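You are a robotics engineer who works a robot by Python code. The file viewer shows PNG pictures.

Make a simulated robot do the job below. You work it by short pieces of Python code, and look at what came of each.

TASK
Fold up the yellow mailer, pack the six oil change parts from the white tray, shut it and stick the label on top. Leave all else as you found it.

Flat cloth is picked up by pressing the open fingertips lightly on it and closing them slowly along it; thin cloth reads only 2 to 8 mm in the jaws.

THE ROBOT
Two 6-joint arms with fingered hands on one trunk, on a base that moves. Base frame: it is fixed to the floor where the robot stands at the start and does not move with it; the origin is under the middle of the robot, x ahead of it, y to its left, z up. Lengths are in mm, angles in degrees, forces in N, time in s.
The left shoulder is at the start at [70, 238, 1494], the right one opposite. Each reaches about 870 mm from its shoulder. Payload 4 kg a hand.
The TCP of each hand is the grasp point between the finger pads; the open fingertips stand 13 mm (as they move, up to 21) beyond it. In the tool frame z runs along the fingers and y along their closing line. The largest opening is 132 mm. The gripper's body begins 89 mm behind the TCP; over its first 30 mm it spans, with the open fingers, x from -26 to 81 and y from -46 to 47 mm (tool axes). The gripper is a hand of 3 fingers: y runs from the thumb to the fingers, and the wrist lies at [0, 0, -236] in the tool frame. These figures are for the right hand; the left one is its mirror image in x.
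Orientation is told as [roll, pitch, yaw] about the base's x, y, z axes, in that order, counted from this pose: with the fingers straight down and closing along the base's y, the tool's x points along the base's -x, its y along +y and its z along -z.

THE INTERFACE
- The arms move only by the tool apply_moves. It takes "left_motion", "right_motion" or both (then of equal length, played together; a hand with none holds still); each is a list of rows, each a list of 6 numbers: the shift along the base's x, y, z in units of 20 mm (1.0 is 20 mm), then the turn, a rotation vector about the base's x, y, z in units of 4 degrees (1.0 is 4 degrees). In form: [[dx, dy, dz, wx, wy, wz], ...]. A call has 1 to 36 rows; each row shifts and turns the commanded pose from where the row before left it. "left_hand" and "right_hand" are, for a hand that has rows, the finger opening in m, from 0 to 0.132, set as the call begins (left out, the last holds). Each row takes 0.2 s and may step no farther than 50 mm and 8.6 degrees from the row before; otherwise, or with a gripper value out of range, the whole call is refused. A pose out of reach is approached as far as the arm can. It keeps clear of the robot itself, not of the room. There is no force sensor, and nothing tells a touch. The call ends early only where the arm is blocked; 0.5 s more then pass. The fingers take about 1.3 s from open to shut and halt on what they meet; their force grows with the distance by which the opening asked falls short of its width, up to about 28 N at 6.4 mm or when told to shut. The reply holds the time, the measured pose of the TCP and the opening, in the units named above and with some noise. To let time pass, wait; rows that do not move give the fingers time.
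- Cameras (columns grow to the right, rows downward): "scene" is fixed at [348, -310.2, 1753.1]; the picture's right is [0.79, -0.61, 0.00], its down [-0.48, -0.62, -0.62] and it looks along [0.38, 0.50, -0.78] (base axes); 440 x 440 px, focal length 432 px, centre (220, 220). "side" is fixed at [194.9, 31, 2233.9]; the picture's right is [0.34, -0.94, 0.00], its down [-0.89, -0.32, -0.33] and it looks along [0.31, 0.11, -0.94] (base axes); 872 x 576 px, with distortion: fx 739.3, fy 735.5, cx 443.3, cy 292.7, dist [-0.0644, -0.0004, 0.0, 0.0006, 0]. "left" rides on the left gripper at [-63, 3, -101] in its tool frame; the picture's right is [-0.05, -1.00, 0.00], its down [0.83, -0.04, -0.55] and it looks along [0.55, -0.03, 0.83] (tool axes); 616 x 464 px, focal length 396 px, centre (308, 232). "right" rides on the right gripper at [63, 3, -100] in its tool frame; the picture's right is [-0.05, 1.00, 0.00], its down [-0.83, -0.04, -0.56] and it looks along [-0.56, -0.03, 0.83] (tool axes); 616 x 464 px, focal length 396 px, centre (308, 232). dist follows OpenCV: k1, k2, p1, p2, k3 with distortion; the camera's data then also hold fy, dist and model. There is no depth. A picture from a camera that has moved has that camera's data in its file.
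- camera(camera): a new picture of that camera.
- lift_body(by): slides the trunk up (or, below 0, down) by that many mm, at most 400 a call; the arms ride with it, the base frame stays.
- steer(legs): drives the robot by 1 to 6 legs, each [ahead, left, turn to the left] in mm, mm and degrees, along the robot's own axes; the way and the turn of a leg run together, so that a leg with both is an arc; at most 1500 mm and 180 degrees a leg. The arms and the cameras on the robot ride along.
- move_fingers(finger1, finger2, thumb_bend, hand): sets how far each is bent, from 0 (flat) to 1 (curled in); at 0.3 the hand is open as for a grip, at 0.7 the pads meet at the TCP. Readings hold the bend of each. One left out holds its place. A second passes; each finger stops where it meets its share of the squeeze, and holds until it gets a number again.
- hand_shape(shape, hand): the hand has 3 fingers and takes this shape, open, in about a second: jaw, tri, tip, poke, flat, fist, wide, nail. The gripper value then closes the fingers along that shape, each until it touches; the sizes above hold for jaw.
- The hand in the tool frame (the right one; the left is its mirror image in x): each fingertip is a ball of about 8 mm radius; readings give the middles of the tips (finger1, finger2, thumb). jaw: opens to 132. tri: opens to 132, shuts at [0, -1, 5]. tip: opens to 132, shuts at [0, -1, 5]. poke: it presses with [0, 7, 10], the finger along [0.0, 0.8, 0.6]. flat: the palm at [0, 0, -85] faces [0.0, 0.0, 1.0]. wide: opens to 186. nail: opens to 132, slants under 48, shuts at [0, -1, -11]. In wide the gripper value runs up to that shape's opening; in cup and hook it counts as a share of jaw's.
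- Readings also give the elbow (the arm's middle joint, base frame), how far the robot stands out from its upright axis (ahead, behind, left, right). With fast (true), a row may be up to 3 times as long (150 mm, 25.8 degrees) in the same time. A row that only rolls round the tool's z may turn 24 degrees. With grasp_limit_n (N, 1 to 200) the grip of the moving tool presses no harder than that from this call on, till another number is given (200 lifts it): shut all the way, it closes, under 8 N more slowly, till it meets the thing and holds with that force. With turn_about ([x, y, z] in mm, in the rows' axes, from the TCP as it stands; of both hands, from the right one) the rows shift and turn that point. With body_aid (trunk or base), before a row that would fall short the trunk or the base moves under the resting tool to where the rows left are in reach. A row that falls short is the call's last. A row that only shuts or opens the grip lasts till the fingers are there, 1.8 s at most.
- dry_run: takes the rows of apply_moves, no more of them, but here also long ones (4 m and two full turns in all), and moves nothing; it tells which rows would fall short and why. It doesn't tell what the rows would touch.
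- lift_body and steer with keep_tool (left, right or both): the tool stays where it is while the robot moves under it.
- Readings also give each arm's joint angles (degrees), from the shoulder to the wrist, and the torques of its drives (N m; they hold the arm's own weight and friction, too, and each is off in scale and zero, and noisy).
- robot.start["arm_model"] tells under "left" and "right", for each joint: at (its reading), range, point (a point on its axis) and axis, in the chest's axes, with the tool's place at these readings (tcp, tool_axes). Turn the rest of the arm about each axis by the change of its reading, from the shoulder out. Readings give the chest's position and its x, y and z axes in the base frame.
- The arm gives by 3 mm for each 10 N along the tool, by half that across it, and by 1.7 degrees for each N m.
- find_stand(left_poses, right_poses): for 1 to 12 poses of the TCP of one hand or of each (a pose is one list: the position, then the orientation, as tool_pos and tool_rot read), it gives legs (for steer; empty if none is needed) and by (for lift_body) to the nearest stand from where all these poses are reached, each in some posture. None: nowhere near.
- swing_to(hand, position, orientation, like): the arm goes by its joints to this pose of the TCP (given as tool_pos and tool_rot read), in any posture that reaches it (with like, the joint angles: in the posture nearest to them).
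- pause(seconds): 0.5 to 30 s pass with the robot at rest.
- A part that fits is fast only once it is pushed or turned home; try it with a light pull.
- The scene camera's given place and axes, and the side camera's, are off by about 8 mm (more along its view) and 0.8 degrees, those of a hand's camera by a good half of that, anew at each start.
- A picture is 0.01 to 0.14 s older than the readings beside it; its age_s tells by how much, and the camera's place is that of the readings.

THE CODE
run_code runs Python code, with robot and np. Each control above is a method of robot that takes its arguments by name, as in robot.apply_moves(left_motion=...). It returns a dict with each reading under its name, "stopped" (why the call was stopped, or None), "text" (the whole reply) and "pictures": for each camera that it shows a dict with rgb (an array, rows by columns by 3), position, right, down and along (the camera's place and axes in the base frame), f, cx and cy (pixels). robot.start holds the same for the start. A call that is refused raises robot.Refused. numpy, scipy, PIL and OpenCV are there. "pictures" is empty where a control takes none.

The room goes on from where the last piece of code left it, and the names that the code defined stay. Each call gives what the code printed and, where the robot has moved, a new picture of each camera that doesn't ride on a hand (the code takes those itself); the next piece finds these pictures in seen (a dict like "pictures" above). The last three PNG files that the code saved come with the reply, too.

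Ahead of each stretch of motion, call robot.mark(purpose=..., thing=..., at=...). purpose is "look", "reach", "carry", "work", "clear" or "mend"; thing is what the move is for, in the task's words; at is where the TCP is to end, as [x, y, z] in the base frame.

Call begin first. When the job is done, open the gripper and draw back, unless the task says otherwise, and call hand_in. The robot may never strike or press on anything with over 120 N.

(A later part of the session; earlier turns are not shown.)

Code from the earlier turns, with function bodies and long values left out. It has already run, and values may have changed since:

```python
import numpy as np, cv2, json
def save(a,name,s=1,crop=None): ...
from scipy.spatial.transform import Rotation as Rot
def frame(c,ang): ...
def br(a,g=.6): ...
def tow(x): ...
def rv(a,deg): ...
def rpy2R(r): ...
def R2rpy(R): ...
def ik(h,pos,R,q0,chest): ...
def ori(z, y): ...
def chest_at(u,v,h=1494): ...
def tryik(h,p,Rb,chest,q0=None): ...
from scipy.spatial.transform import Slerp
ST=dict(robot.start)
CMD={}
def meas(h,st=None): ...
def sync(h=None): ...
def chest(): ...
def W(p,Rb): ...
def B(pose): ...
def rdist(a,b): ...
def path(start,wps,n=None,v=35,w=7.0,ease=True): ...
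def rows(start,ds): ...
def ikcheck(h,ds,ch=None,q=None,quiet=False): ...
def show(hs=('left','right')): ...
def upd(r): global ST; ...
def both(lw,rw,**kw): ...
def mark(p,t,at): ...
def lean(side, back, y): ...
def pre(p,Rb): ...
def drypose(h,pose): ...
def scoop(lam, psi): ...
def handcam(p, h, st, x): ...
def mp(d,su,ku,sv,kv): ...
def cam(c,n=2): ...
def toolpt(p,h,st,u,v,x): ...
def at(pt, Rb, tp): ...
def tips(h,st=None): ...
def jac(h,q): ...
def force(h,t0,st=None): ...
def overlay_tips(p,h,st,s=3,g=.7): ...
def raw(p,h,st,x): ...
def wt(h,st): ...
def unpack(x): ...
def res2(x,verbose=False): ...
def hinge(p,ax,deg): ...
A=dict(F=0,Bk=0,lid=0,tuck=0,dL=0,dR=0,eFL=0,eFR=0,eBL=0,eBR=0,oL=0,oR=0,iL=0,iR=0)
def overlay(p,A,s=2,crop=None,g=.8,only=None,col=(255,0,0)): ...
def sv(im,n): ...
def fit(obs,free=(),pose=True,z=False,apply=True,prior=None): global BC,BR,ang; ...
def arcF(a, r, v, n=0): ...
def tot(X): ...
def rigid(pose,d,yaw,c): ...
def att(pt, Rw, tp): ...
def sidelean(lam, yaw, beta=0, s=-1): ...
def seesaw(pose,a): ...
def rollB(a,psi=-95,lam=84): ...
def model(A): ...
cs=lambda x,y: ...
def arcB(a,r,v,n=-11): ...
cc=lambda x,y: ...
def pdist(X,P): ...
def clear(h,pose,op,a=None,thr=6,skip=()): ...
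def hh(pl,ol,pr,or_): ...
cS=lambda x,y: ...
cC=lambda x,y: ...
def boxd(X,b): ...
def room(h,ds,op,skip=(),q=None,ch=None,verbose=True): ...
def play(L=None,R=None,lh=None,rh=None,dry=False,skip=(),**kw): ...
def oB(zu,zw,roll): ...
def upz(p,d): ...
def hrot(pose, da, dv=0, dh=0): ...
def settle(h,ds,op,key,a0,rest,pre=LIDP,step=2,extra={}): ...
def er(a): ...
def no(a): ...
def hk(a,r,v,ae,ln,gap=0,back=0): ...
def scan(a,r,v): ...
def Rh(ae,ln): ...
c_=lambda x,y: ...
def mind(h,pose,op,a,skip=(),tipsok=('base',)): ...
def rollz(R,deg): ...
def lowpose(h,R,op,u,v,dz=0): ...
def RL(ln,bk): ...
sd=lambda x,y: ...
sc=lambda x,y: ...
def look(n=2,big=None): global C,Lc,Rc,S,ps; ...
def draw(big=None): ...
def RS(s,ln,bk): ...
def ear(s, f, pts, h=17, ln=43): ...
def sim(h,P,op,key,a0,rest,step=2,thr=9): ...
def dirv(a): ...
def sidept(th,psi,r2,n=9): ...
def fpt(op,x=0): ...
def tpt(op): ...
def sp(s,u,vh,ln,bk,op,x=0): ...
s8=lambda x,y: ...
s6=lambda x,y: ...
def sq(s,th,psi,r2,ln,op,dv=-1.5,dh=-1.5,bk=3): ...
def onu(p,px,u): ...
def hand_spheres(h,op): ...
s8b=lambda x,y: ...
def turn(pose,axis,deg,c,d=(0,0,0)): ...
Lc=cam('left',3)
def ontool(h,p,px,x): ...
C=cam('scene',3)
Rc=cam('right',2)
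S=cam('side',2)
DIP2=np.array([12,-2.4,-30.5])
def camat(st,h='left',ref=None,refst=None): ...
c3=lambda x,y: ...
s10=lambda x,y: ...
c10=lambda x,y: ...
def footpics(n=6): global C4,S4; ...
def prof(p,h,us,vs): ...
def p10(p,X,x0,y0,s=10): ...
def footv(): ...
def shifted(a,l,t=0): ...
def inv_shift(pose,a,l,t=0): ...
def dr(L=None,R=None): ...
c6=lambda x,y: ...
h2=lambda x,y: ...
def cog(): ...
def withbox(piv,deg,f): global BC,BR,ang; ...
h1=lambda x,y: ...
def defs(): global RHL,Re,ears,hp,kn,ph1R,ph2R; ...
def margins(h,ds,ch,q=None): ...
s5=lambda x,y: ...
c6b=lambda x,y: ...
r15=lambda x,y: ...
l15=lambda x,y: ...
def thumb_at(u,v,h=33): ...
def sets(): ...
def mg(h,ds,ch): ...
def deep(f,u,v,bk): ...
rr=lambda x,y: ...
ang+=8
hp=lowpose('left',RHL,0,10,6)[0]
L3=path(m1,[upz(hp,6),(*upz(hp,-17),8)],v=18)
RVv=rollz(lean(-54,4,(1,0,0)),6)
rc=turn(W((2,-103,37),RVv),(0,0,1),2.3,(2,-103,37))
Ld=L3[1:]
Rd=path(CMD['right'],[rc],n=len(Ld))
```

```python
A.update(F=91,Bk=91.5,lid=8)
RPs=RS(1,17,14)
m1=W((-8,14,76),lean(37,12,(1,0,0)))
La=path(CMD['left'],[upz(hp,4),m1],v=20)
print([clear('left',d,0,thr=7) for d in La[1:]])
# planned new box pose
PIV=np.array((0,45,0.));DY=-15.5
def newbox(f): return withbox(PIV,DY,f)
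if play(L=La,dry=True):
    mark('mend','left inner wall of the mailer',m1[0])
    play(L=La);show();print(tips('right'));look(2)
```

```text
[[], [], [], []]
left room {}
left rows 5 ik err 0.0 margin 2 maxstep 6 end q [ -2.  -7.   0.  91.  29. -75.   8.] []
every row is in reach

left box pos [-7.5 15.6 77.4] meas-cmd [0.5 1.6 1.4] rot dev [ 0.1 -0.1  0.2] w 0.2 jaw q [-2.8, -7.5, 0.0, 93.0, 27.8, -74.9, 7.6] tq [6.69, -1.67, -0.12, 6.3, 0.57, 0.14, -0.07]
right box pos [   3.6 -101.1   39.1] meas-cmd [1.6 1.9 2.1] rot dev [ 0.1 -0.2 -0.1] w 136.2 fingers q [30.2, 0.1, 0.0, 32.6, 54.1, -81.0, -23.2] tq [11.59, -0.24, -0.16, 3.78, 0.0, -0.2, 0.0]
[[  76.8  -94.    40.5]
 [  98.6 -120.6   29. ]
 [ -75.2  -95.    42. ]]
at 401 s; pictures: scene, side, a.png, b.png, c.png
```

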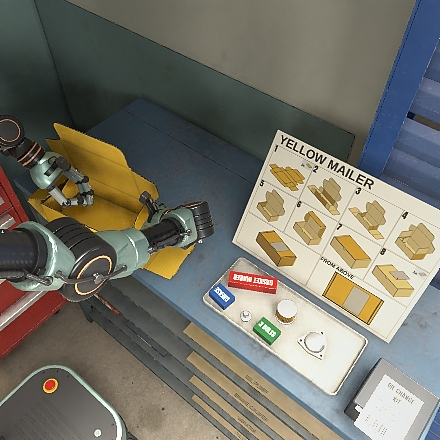

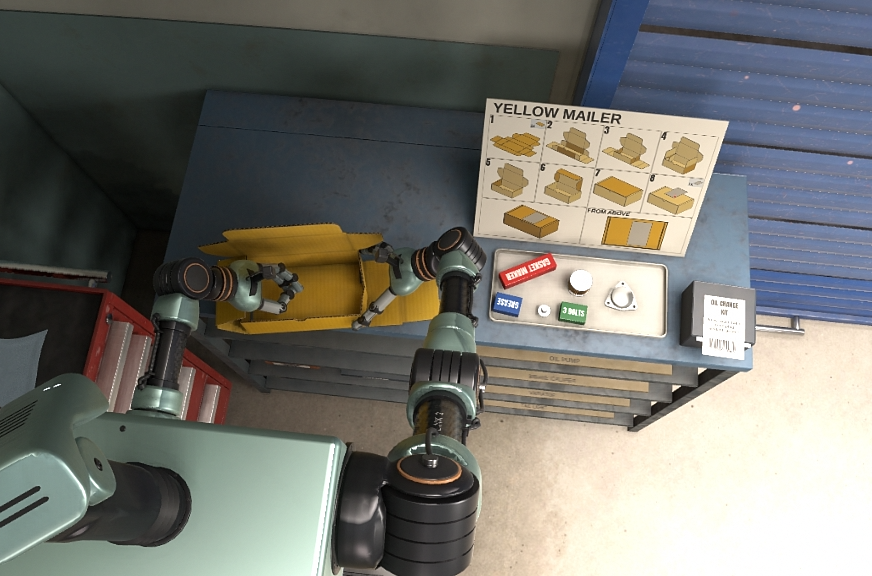

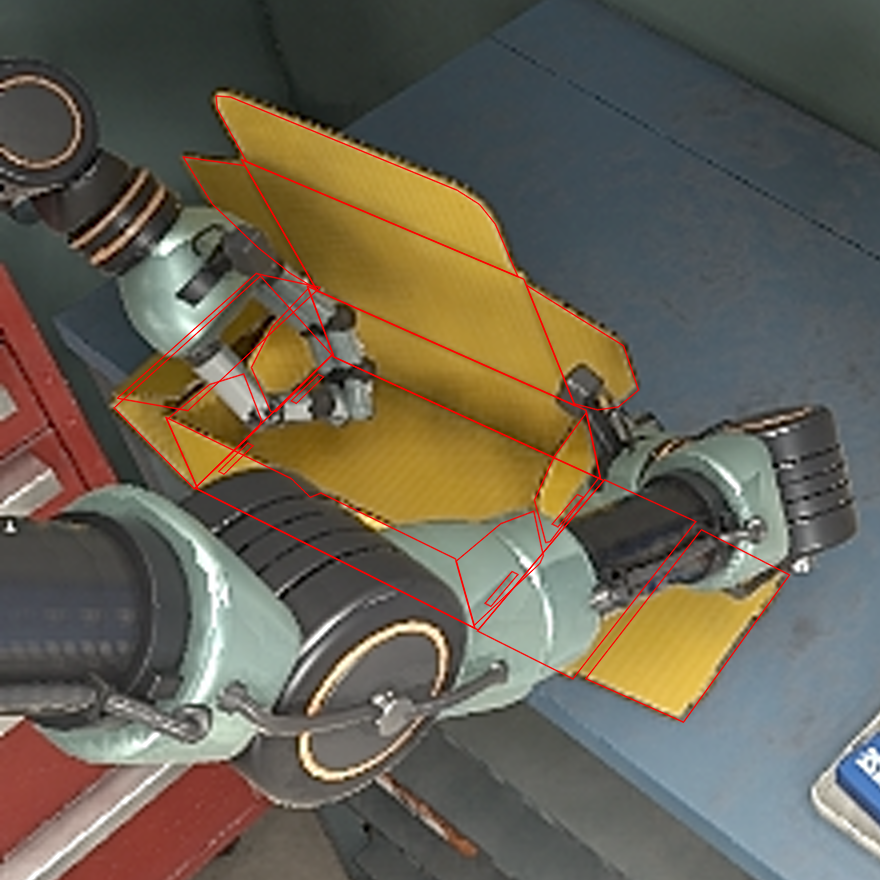

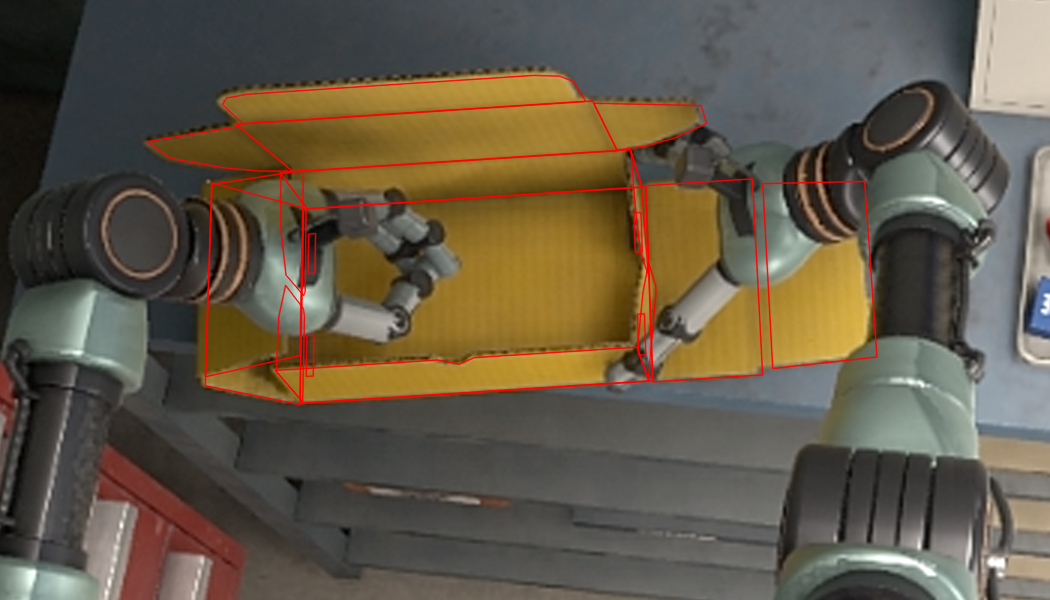

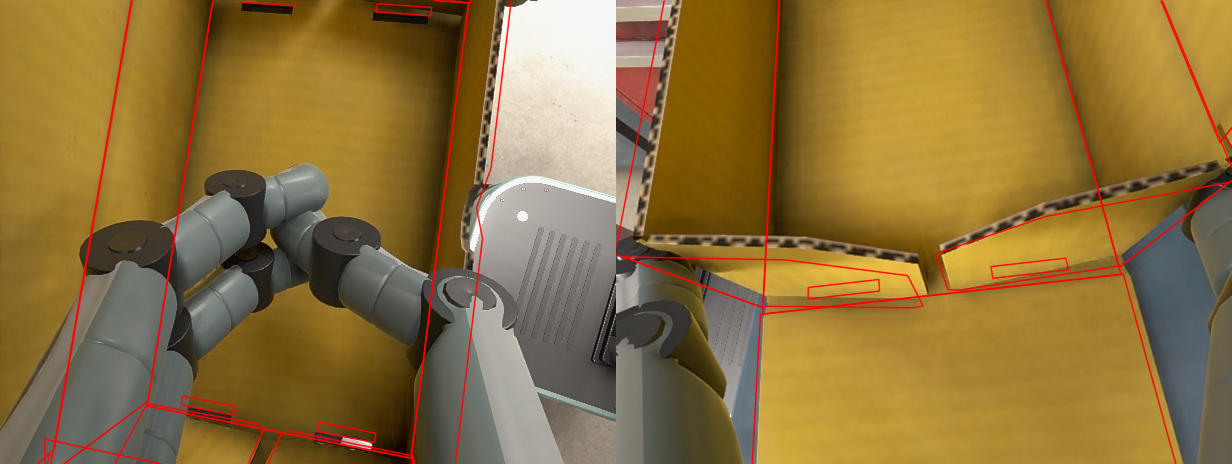

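```python
BC,BR=frame(tow((0.7,4,0)),ang)
def plan():
    k1=at((6,120,135),RS(1,22,14),DIP2);k2=at((8,160,112),RPs,DIP2);k3=at((8,160,85),RPs,DIP2);q1=at((8,108,80),RPs,DIP2);q2=turn(q1,(1,0,0),3,(0,110,47),(0,-0.5,-15))
    print('tot',tot(BC),'cog',tot(tow(cog())),'flap corner',tot(tow((-60,-254,0))))
    print([ (B(k)[0]+B(k)[1]@np.array((0,-25,4))).round() for k in(k1,k2,k3,q1)],[ (B(k)[0]+B(k)[1]@np.array((-12,76,5))).round() for k in(k1,k2,k3,q1)])
    print('margins',margins('left',[k1,k2,k3,q1,q2],chest()),[clear('left',k,32,thr=8) for k in(k1,k2,k3)])
    return k1,k2,k3,q1,q2
k1,k2,k3,q1,q2=withbox(PIV,DY,plan)
re_=turn(CMD['right'],(0,0,1),DY,PIV)
Rd=[turn(CMD['right'],(0,0,1),DY*s,PIV) for s in (.06,.18,.32,.46,.6,.74,.86,.95,1)]
print(margins('right',Rd,chest()))
mm=W((-16,58,118),Slerp([0,1],Rot.from_matrix([B(m1)[1],B(k1)[1]]))(.5).as_matrix())
Ld=path(CMD['left'],[mm,k1,k2],v=24,w=8.3);print(len(Ld))
for i,d in enumerate(Ld):
    s=[.06,.18,.32,.46,.6,.74,.86,.95,1][min(i,8)]
    print(i,withbox(PIV,DY*s,lambda:(B(d)[0].round(),clear('left',d,32,thr=9))))
play(L=Ld+[k3],R=Rd,dry=True)
```

```text
tot [-130.9   28.9    0. ] cog [-116.4   21.4   62.8] flap corner [-215.1 -218.2    0. ]
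[array([  4., 128.,  93.]), array([  6., 172.,  71.]), array([  6., 172.,  44.]), array([  6., 120.,  39.])] [array([-16.,  34., 125.]), array([-12.,  75.,  95.]), array([-12.,  75.,  68.]), array([-12.,  23.,  63.])]
margins [np.float64(11.9), np.float64(15.7), np.float64(15.2), np.float64(6.9), np.float64(5.1)] [[], ['iL:Atip -0'], ['eFL:Atip 4', 'eBL:Btip 5', 'oL:T2 6', 'iL:A2 -11']]
[np.float64(9.6), np.float64(9.7), np.float64(9.9), np.float64(10.0), np.float64(10.0), np.float64(10.0), np.float64(10.0), np.float64(9.9), np.float64(9.9)]
17
0 (array([-9., 13., 79.]), [])
1 (array([-9., 20., 85.]), [])
2 (array([-10.,  26.,  91.]), [])
3 (array([-11.,  33.,  97.]), [])
4 (array([-13.,  39., 103.]), [])
5 (array([-15.,  45., 109.]), [])
6 (array([-17.,  51., 115.]), [])
7 (array([-17.,  58., 117.]), [])
8 (array([-14.,  65., 115.]), [])
9 (array([-12.,  73., 113.]), ['iL:Ttip 6'])
10 (array([ -9.,  80., 112.]), ['iL:Ttip 5'])
11 (array([ -6.,  88., 110.]), ['iL:Ttip 7'])
12 (array([ -3.,  96., 108.]), ['iL:Ttip 8'])
13 (array([ -0., 104., 106.]), [])
14 (array([  2., 119.,  99.]), ['iL:Atip 9'])
15 (array([  3., 139.,  87.]), ['iL:Atip 3'])
16 (array([  3., 149.,  81.]), ['iL:Atip -0'])
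left room {}
right room {}
left rows 18 ik err 0.0 margin 2 maxstep 8 end q [  3.   6.   0.  88.  24. -80. -99.] []
right rows 18 ik err 0.0 margin 10 maxstep 6 end q [  7.   1.   0.  66.  57. -75.  -6.] []
every row is in reach
at 401 s; pictures: scene, side
```

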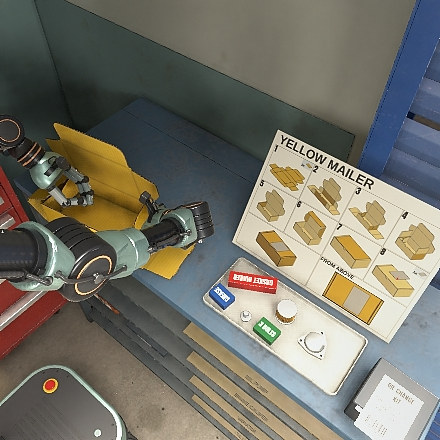

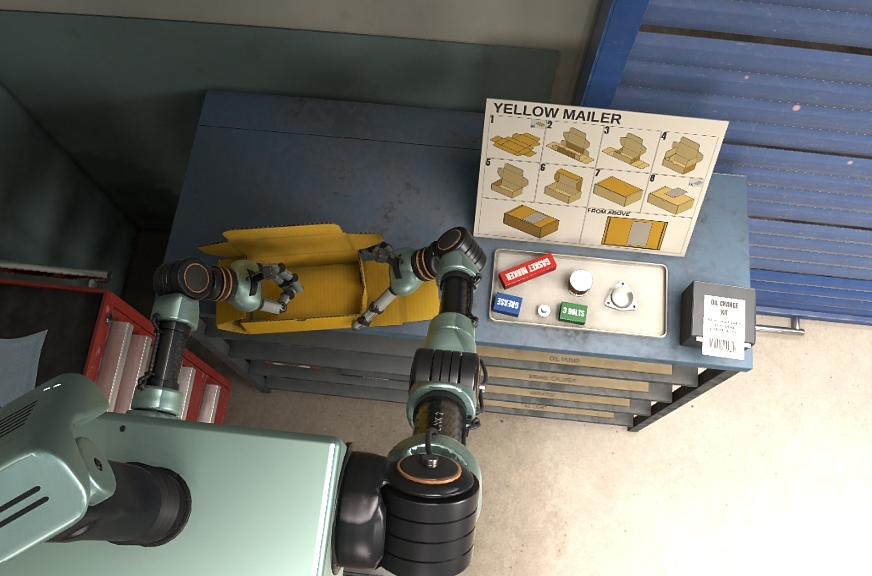

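```python
k1=upz(k1,5);Ld=path(CMD['left'],[upz(mm,4),k1],v=24,w=8.3)
Rd=[turn(CMD['right'],(0,0,1),DY*s,PIV) for s in (.04,.12,.23,.35,.47,.59,.71,.82,.92,.98,1)]
mark('mend','left inner wall of the mailer',k1[0])
play(L=Ld,R=Rd,lh=32)
c=tow(PIV);Rz=rv((0,0,1),DY);BC,BR=frame(Rz@(BC-c)+c,ang+DY);ang+=DY
print(ST['left_fingertips'])
r=upd(robot.move_fingers(finger1=0.26,finger2=1.0,hand='left'))
show();print(tips('right'),ST['right_fingertips'],tips('left'),ST['left_fingertips']);look(3)
```

```text
[[-12.5, 24.5, 5.4], [11.9, 24.4, 5.5], [0.0, -25.0, 3.6]]
left box pos [  0.5 107.8 110.4] meas-cmd [-0.5  1.1  0. ] rot dev [-0.2  0.1 -0.4] w 78.5 fingers q [2.6, 2.7, 0.0, 98.5, 25.5, -89.5, -96.3] tq [7.41, 0.42, -0.13, 6.48, 0.32, 0.07, -0.02]
right box pos [   3.  -104.9   38.2] meas-cmd [1.7 2.1 1.2] rot dev [-0.2 -0.  -0.1] w 135.9 fingers q [6.8, 0.5, 0.0, 66.6, 56.6, -75.1, -5.7] tq [6.7, -0.35, -0.22, 4.06, 0.03, -0.17, -0.05]
[[  76.2  -97.8   39.4]
 [  97.9 -124.5   28. ]
 [ -75.8  -98.7   41.3]] [[11.1, 72.5, 5.8], [-12.0, 96.3, -8.8], [-0.3, -79.1, 2.4]] [[-16.4  43.  125.9]
 [  9.1 134.2 126. ]
 [  3.6 129.7  98.2]] [[-12.3, 67.3, 6.2], [11.9, -19.8, -21.9], [0.0, -25.0, 3.6]]
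at 406 s; pictures: scene, side, a.png, b.png, c.png
```

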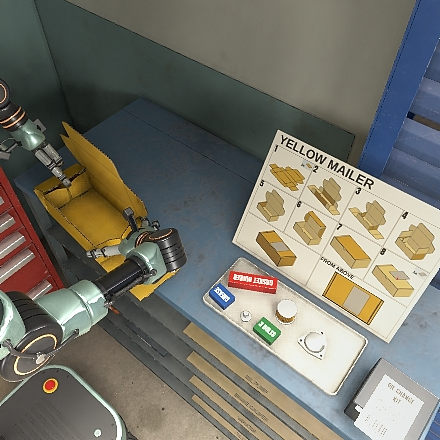

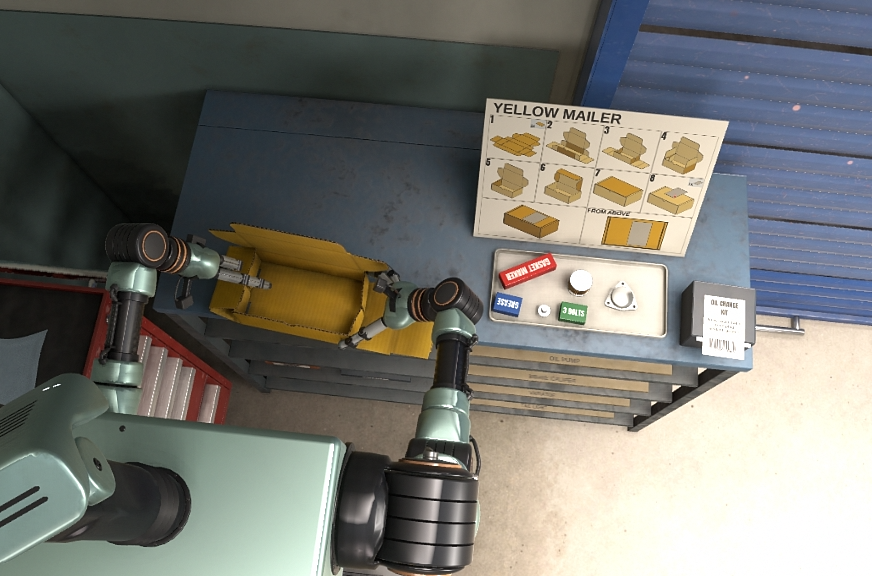

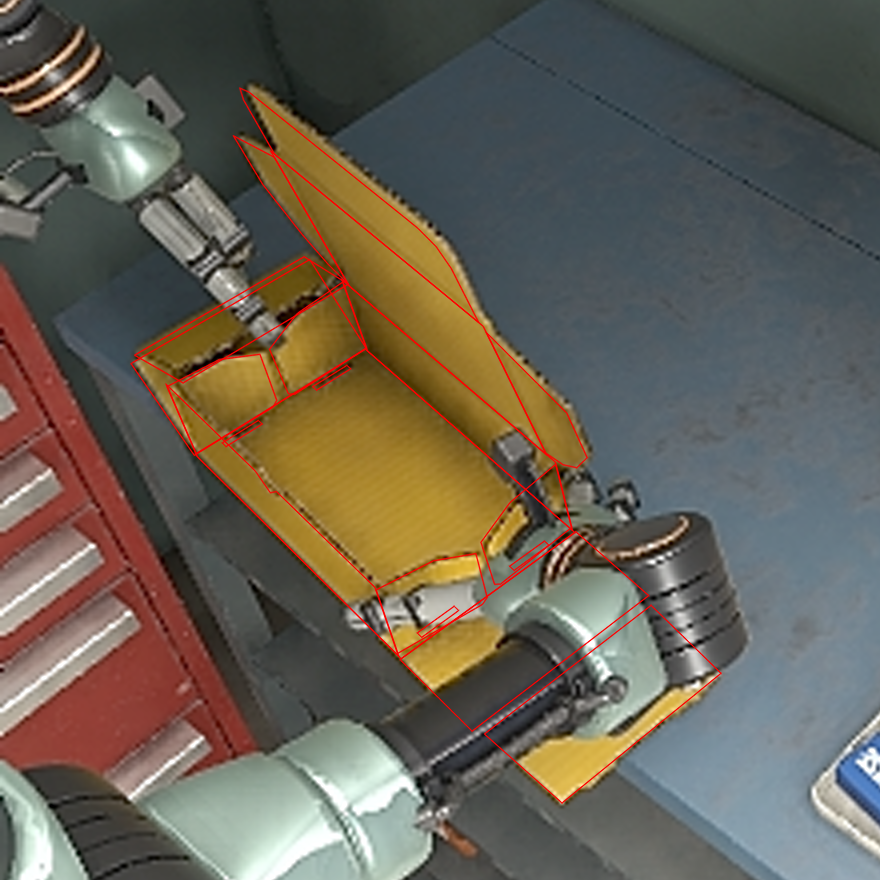

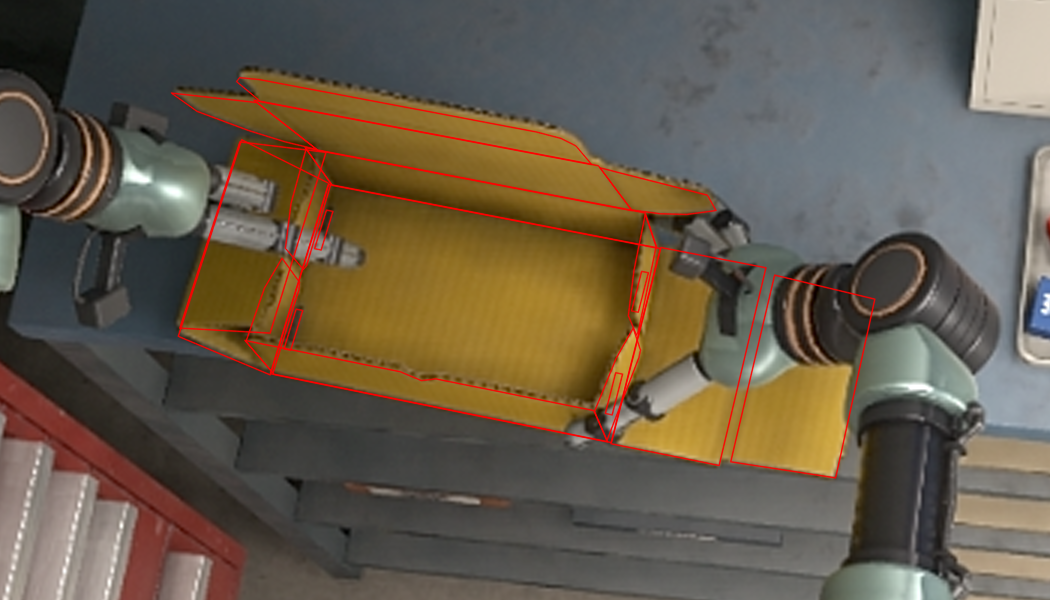

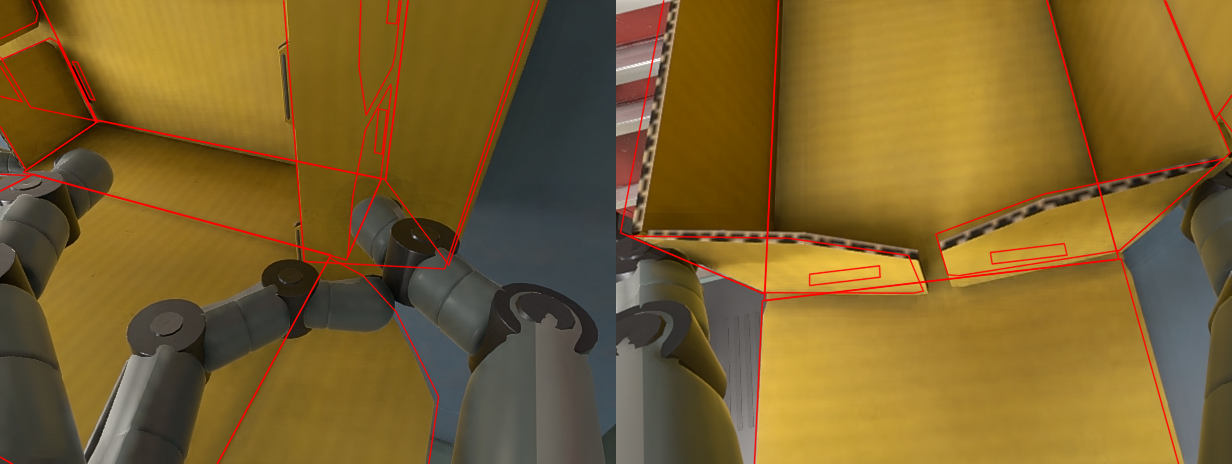

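```python
k2=at((8,158,108),RPs,DIP2);k3=at((8,159,86),RPs,DIP2);q1=at((8,108,81),RPs,DIP2)
Ld=path(CMD['left'],[k2,(*k3,14),(*q1,12)],v=18)
if play(L=Ld,dry=True):
    mark('work','left side wall of the mailer',q1[0])
    play(L=Ld)
    tl0=np.array(ST['left_joint torques'])
    A.update(oL=90,iL=112);show();print(tips('left'),ST['left_fingertips'],tips('right'));look(3)
```

```text
left room {}
left rows 10 ik err 0.0 margin 7 maxstep 3 end q [  2.  -2.   0.  89.  16. -80. -99.] []
every row is in reach

left box pos [  1.7 102.1  51.7] meas-cmd [-1.6  5.   1.3] rot dev [ 0.1 -0.3  0. ] w 94.5 fingers q [1.8, -2.0, 0.0, 89.9, 16.0, -79.6, -99.5] tq [4.97, -3.65, -0.17, 4.59, 1.13, -0.47, 0.01]
right box pos [   1.5 -105.5   37.1] meas-cmd [0.2 1.5 0.1] rot dev [-0.3  0.1 -0.1] w 135.8 fingers q [6.8, 0.6, 0.0, 66.6, 56.7, -75.1, -5.7] tq [7.42, -1.57, -0.13, 4.2, 0.31, -0.16, -0.03]
[[-14.4  24.8  67.4]
 [  4.3 134.1  89.9]
 [  5.5 129.6  39.3]] [[-11.7, 79.5, 3.4], [11.9, -20.5, -43.9], [0.6, -30.1, 4.7]] [[  74.7  -98.4   38.2]
 [  96.4 -125.1   26.8]
 [ -77.3  -99.2   40.3]]
at 408 s; pictures: scene, side, a.png, b.png, c.png
```

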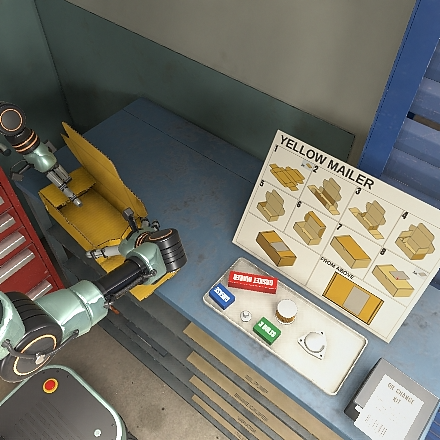

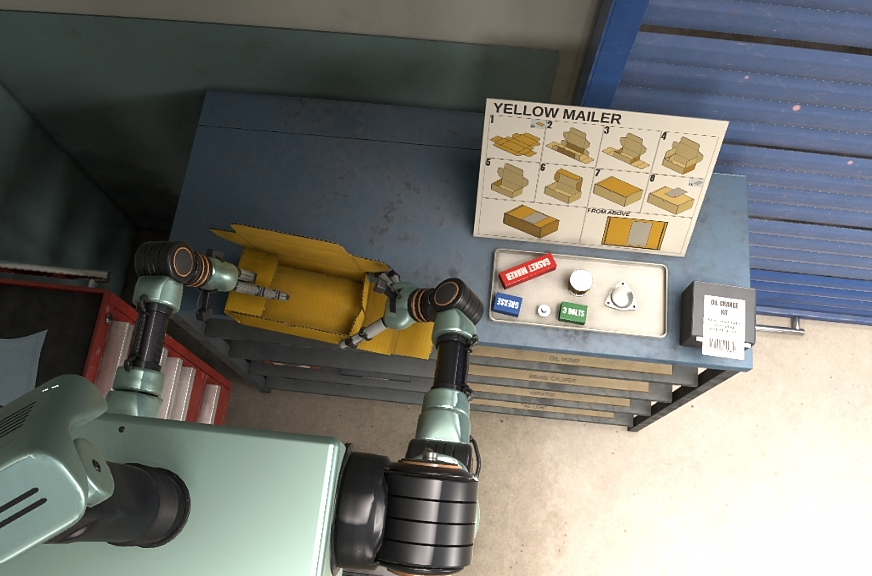

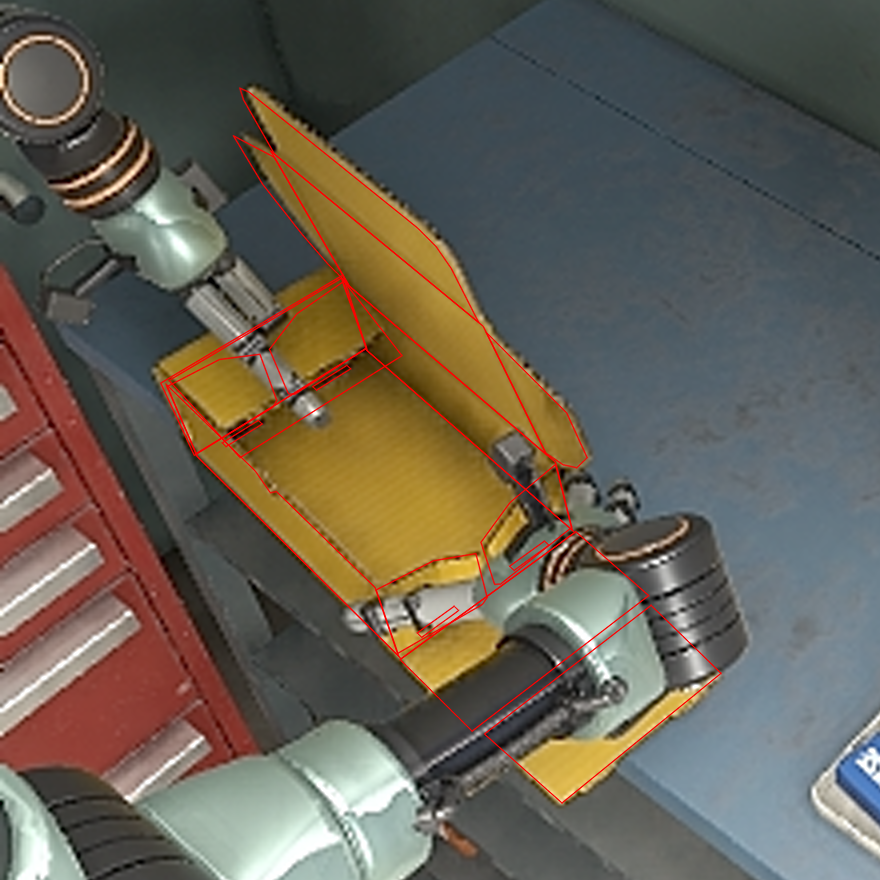

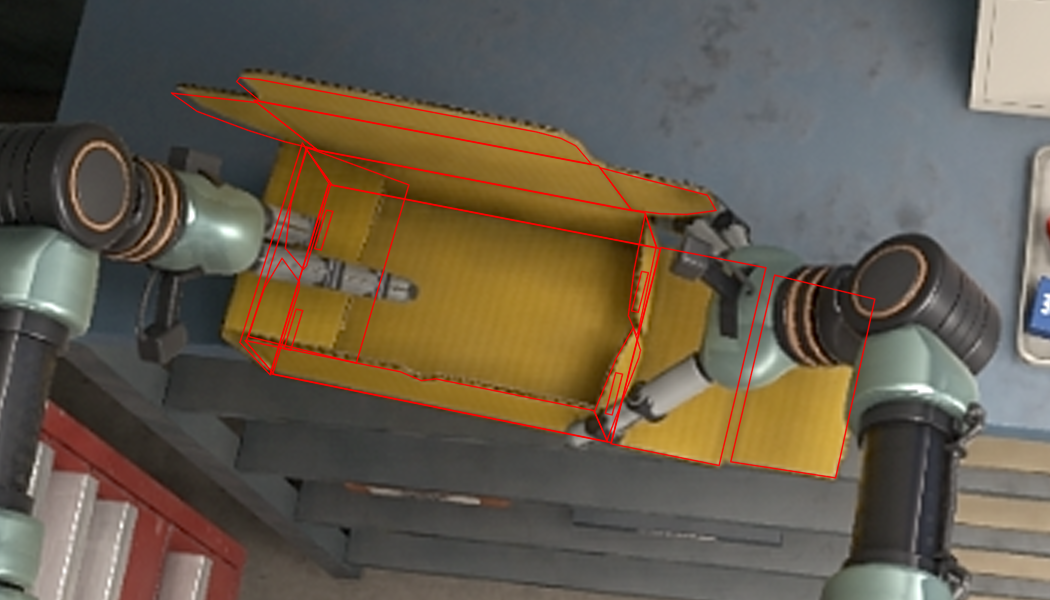

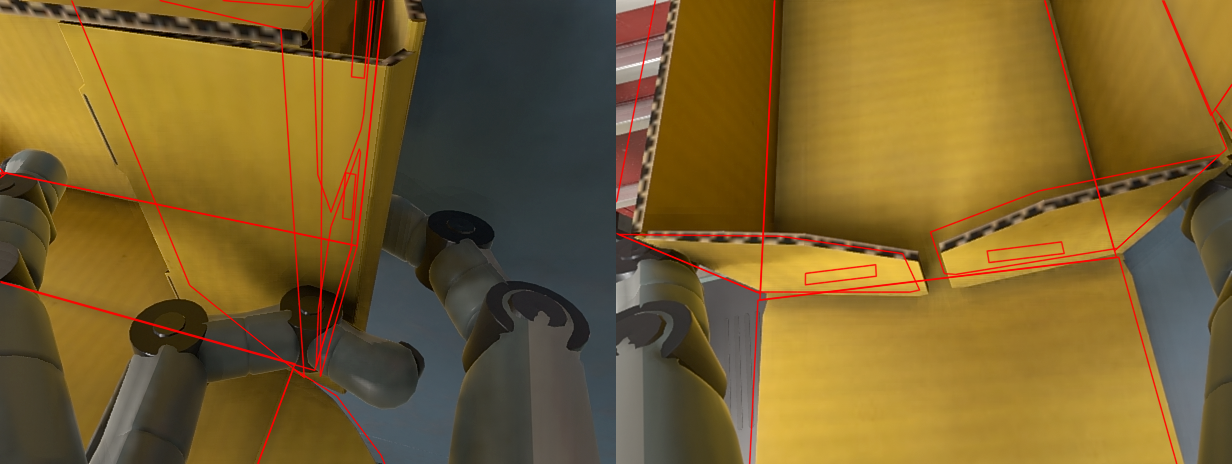

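```python
A.update(oL=79,iL=100)
fit([(S,'iR',(-60.6,-254),sd(834,479)),(S,'oR',(-67.5,-182.9),sd(719,466)),(S,'oL',(-67.5,182.9),sd(222,336)),(S,'oL',(67.5,182.9),sd(281,143)),(S,'dL',(237.6,162),sd(178,89)),(S,'base',(-66.7,112.8),sd(270,373)),(S,'iL',(60.6,254),sd(386,180)),(S,'F',(-136.2,-110.3),sd(596,409)),
(C,'iR',(-60.6,-254),sc(564,805)),(C,'oL',(-67.5,182.9),sc(155,371)),(C,'iL',(-60.6,254),sc(222,432)),(C,'iL',(60.6,254),sc(383,335)),(C,'base',(-66.7,112.8),sc(196,454)),
(Lc,'iL',(-60.6,254),(60,22)),(Lc,'oL',(-67.5,182.9),(413,52)),(Lc,'F',(-136.2,110.3),(305,42)),(Rc,'base',(-66.7,-112.8),rr(765,298)),(Rc,'F',(-136.2,-110.3),rr(634,236))],free=('F','Bk','lid','oL','iL'))
M,_=model(A);print(M['oL'].round(),M['iL'].round(),tips('left'));p,R=B(meas('left'));print('knuckle',p+R@np.array(DIP2));draw()
save(br(Lc['rgb'],.7),'c.png',3,(200,0,500,420))
```

```text
iR (-60.6, -254) [-0.3 -1.6]; oR (-67.5, -182.9) [ 0.4 -1.3]; oL (-67.5, 182.9) [-0.4 -0.7]; oL (67.5, 182.9) [ 1.1 -2.6]; dL (237.6, 162) [-0. -0.]; base (-66.7, 112.8) [ 0.7 -1.3]; iL (60.6, 254) [-0.  -4.4]; F (-136.2, -110.3) [ 0.1 -2. ]; iR (-60.6, -254) [-0.4 -1.6]; oL (-67.5, 182.9) [-0.3 -0.1]; iL (-60.6, 254) [ 0.7 -1.5]; iL (60.6, 254) [ 1.4 -2.4]; base (-66.7, 112.8) [ 0.8 -0.5]; iL (-60.6, 254) [0.3 0.4]; oL (-67.5, 182.9) [ -0.2 -30.4]; F (-136.2, 110.3) [-0.2  0.7]; base (-66.7, -112.8) [0.3 2.4]; F (-136.2, -110.3) [-3.7 -5.4]; 
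shift [ 2.7 -0.8 -0.2 -0. ] {'F': 92.9, 'Bk': 76.8, 'lid': 31.8, 'oL': 78.5, 'iL': 108.3}
[[-68. 113.   0.]
 [-68. 127.  69.]
 [ 68. 127.  69.]
 [ 68. 113.   0.]] [[-64. 122.  74.]
 [-61.  56.  66.]
 [ 61.  56.  66.]
 [ 64. 122.  74.]] [[-17.1  25.6  67.4]
 [  1.2 134.9  89.9]
 [  2.4 130.4  39.3]]
knuckle [  3.3 113.8  82.4]
at 408 s; pictures: a.png, b.png, c.png
```

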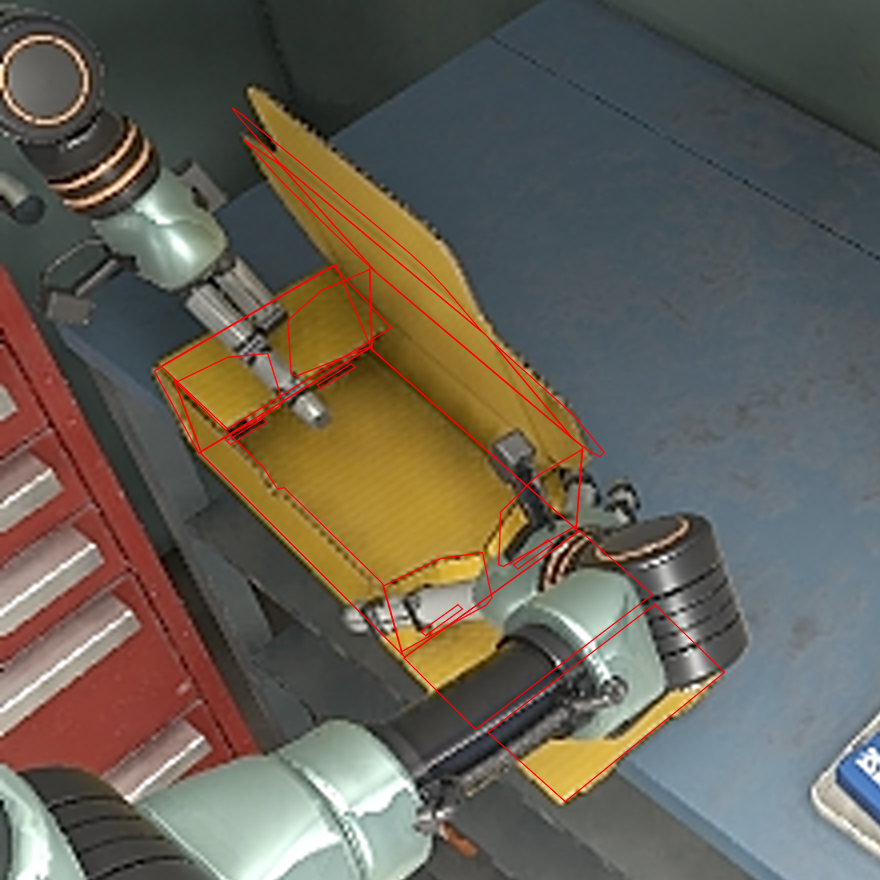

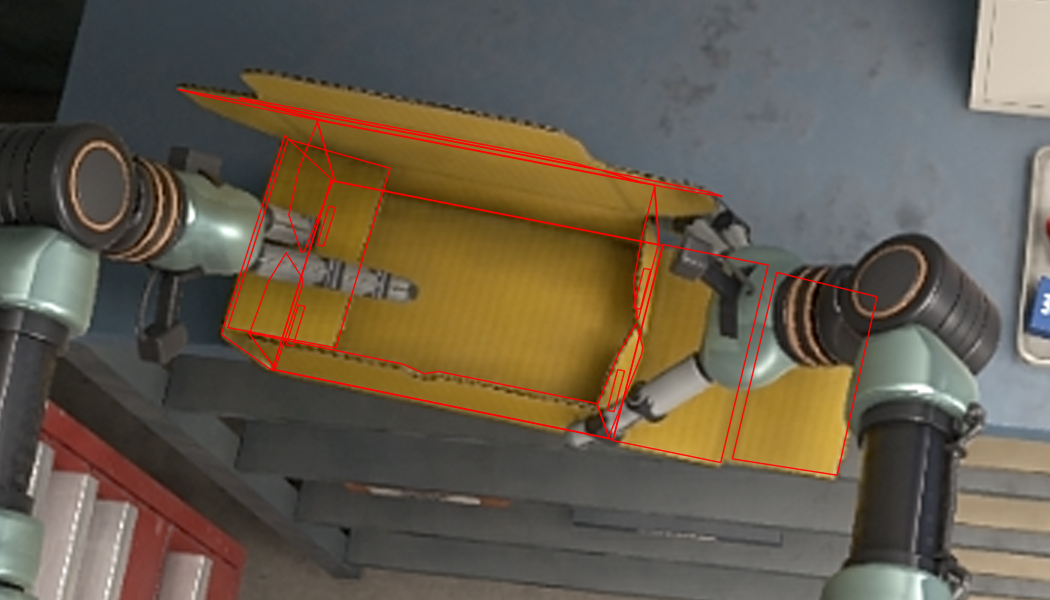

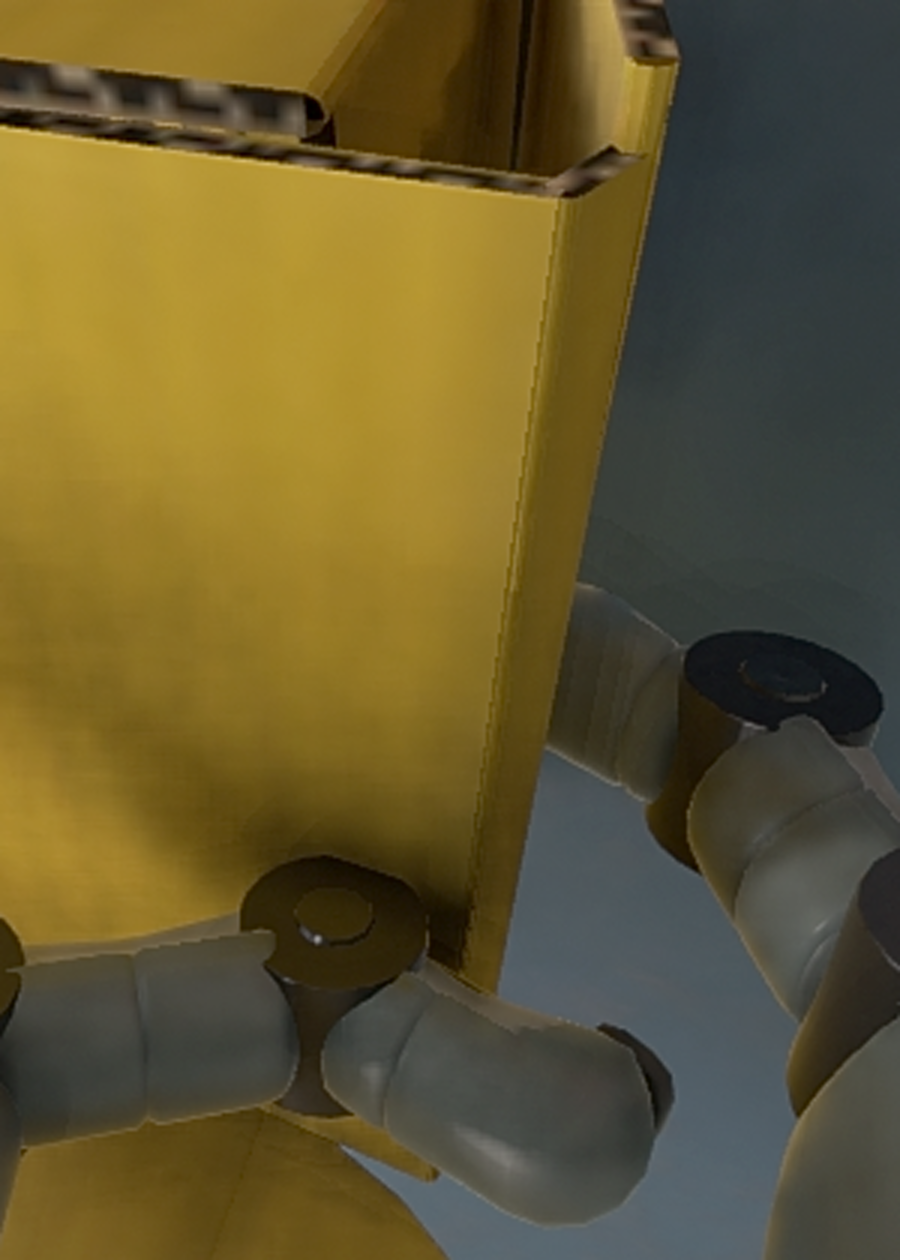

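```python
BC,BR=frame(tow((-2.2,0.5,0)),ang+.15);ang+=.15
A.update(F=91,Bk=91,lid=7,oL=88,iL=108)
q1b=turn(q1,(1,0,0),-3,(8,108,81),(0,-6,3.5))
p,R=B(q1b);print(p+R@np.array(DIP2),p+R@np.array((0,-25,4)),margins('left',[q1b],chest()))
play(L=path(CMD['left'],[q1b],n=3))
show();print(tips('left'),ST['left_fingertips'],tips('right'));p,R=B(meas('left'));print('knuckle',p+R@np.array(DIP2));look(3)
```

```text
[  7.5 102.3  84.5] [  5.4 112.   42.7] [np.float64(7.3)]
left box pos [ 0.5 94.8 52.4] meas-cmd [-2.2  5.  -2.1] rot dev [ 1.  -0.   0.2] w 96.0 fingers q [2.0, -1.7, 0.0, 89.7, 18.5, -80.0, -99.1] tq [6.78, -4.9, -0.13, 5.92, 1.79, -0.4, 0.04]
right box pos [   3.2 -107.5   38.6] meas-cmd [ 2.3 -0.8  1.6] rot dev [-0.3  0.1 -0.1] w 136.0 fingers q [6.7, 0.7, 0.0, 66.7, 56.7, -75.1, -5.7] tq [7.38, -2.96, -0.46, 4.41, 0.72, -0.15, -0.09]
[[-15.2  18.1  71.1]
 [  3.2 128.2  89.3]
 [  3.6 123.3  39.1]] [[-11.7, 79.5, 3.4], [11.9, -20.5, -43.9], [0.1, -31.4, 4.0]] [[  76.4 -100.4   39.7]
 [  98.1 -127.1   28.3]
 [ -75.6 -101.3   41.8]]
knuckle [  5.2 106.8  82.6]
at 409 s; pictures: scene, side, a.png, b.png, c.png
```

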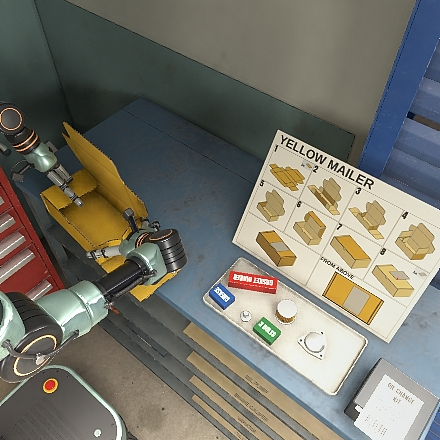

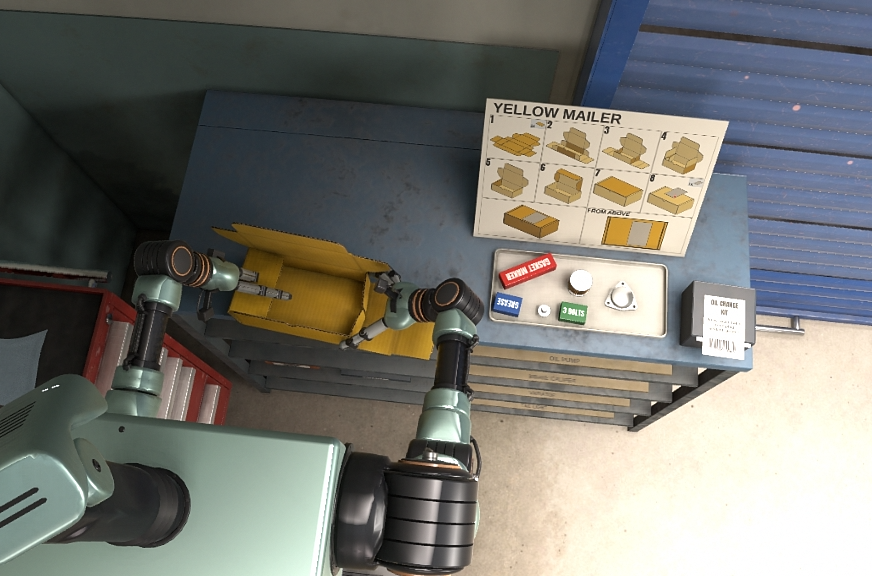

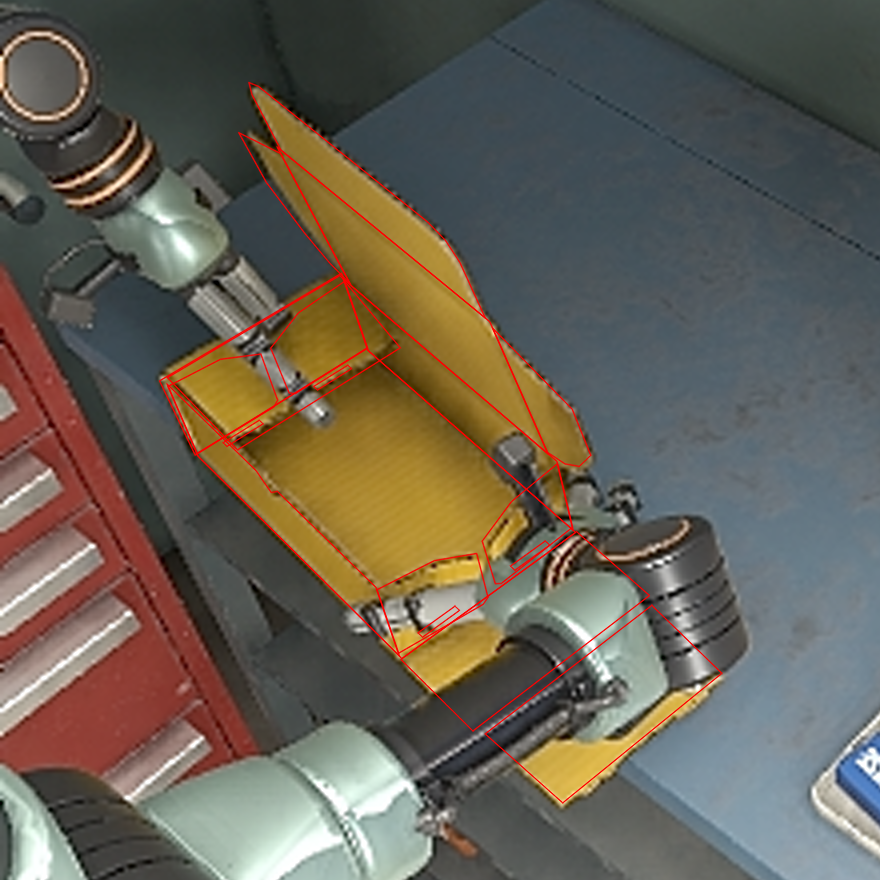

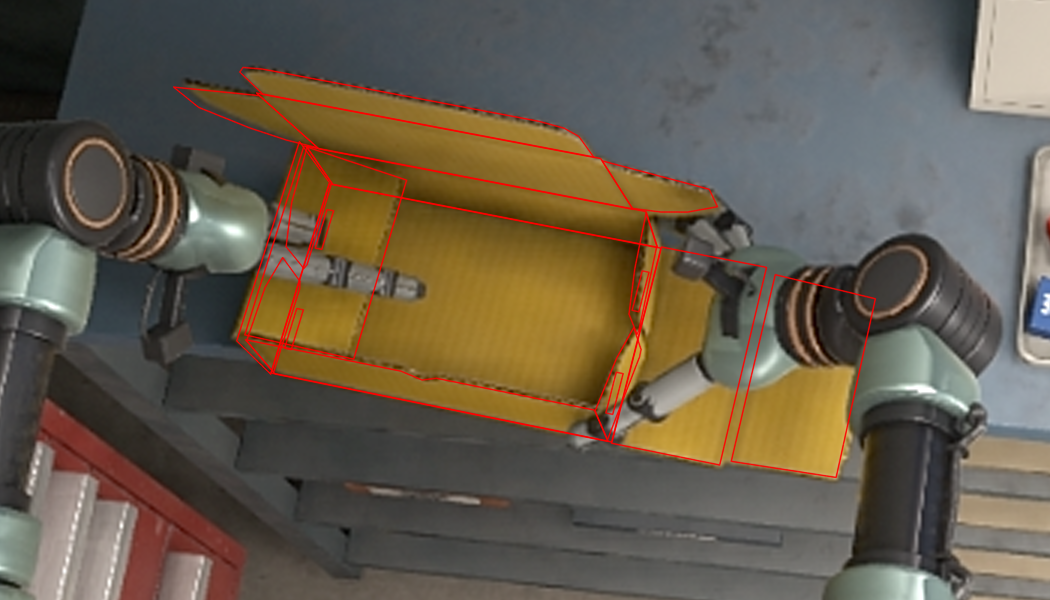

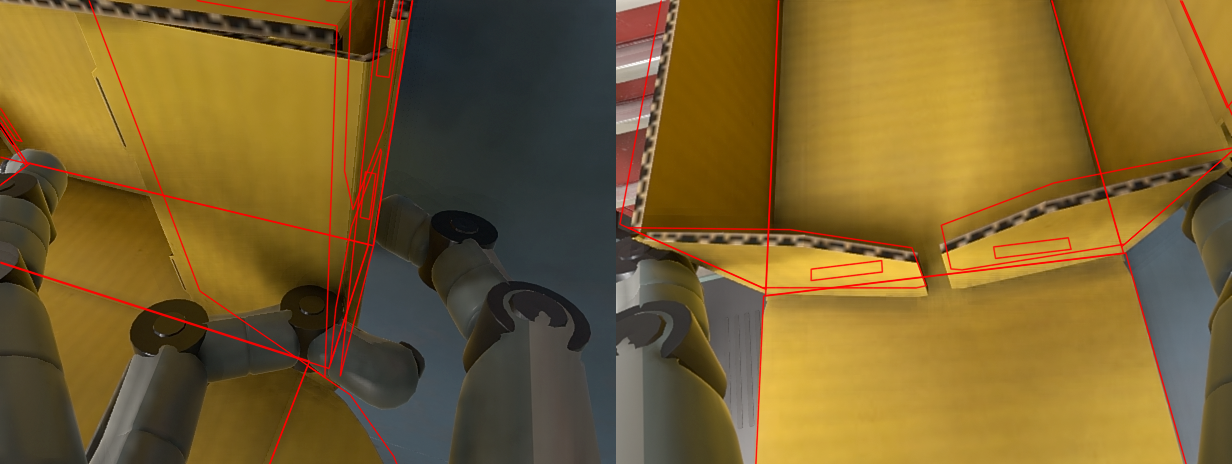

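```python
mark('work','left inner wall of the mailer',q1b[0])
r=upd(robot.move_fingers(finger1=0.9,hand='left'))
print(ST['left_fingertips'])
q1c=turn(q1b,(1,0,0),2,(8,104,83),(0,3,-1))
play(L=path(CMD['left'],[q1c],n=3))
A.update(oL=89,iL=170);show();print(tips('left'),ST['left_fingertips'],ST['left_bend'],tips('right'));p,R=B(meas('left'));print('knuckle',p+R@np.array(DIP2));look(3)
```

```text
[[-11.6, 43.7, 11.5], [11.8, -22.1, -43.4], [0.0, -34.9, 5.1]]
left box pos [ 1.  95.4 53.3] meas-cmd [-1.7  1.7  0.3] rot dev [ 0.3 -0.2  0.1] w 60.6 fingers q [1.7, -2.6, 0.0, 90.3, 16.2, -80.0, -99.2] tq [6.85, -2.58, -0.13, 6.21, 1.03, -0.22, -0.04]
right box pos [   3.1 -107.3   38.3] meas-cmd [ 2.2 -0.6  1.3] rot dev [-0.3  0.1 -0.2] w 135.8 fingers q [6.7, 0.7, 0.0, 66.7, 56.7, -75.0, -5.7] tq [7.4, -2.3, -0.27, 4.57, 0.45, 0.05, -0.05]
[[-10.3  55.7  50.8]
 [  3.7 129.4  90.1]
 [  4.9 128.1  37.1]] [[-11.8, 38.0, 11.4], [11.8, -22.1, -43.4], [0.0, -36.2, 6.3]] [0.5, 1.0, 0.36] [[  75.4  -99.1   39.9]
 [  98.  -127.1   28. ]
 [ -75.7 -101.    41.5]]
knuckle [  5.6 106.7  83.8]
at 412 s; pictures: scene, side, a.png, b.png, c.png
```

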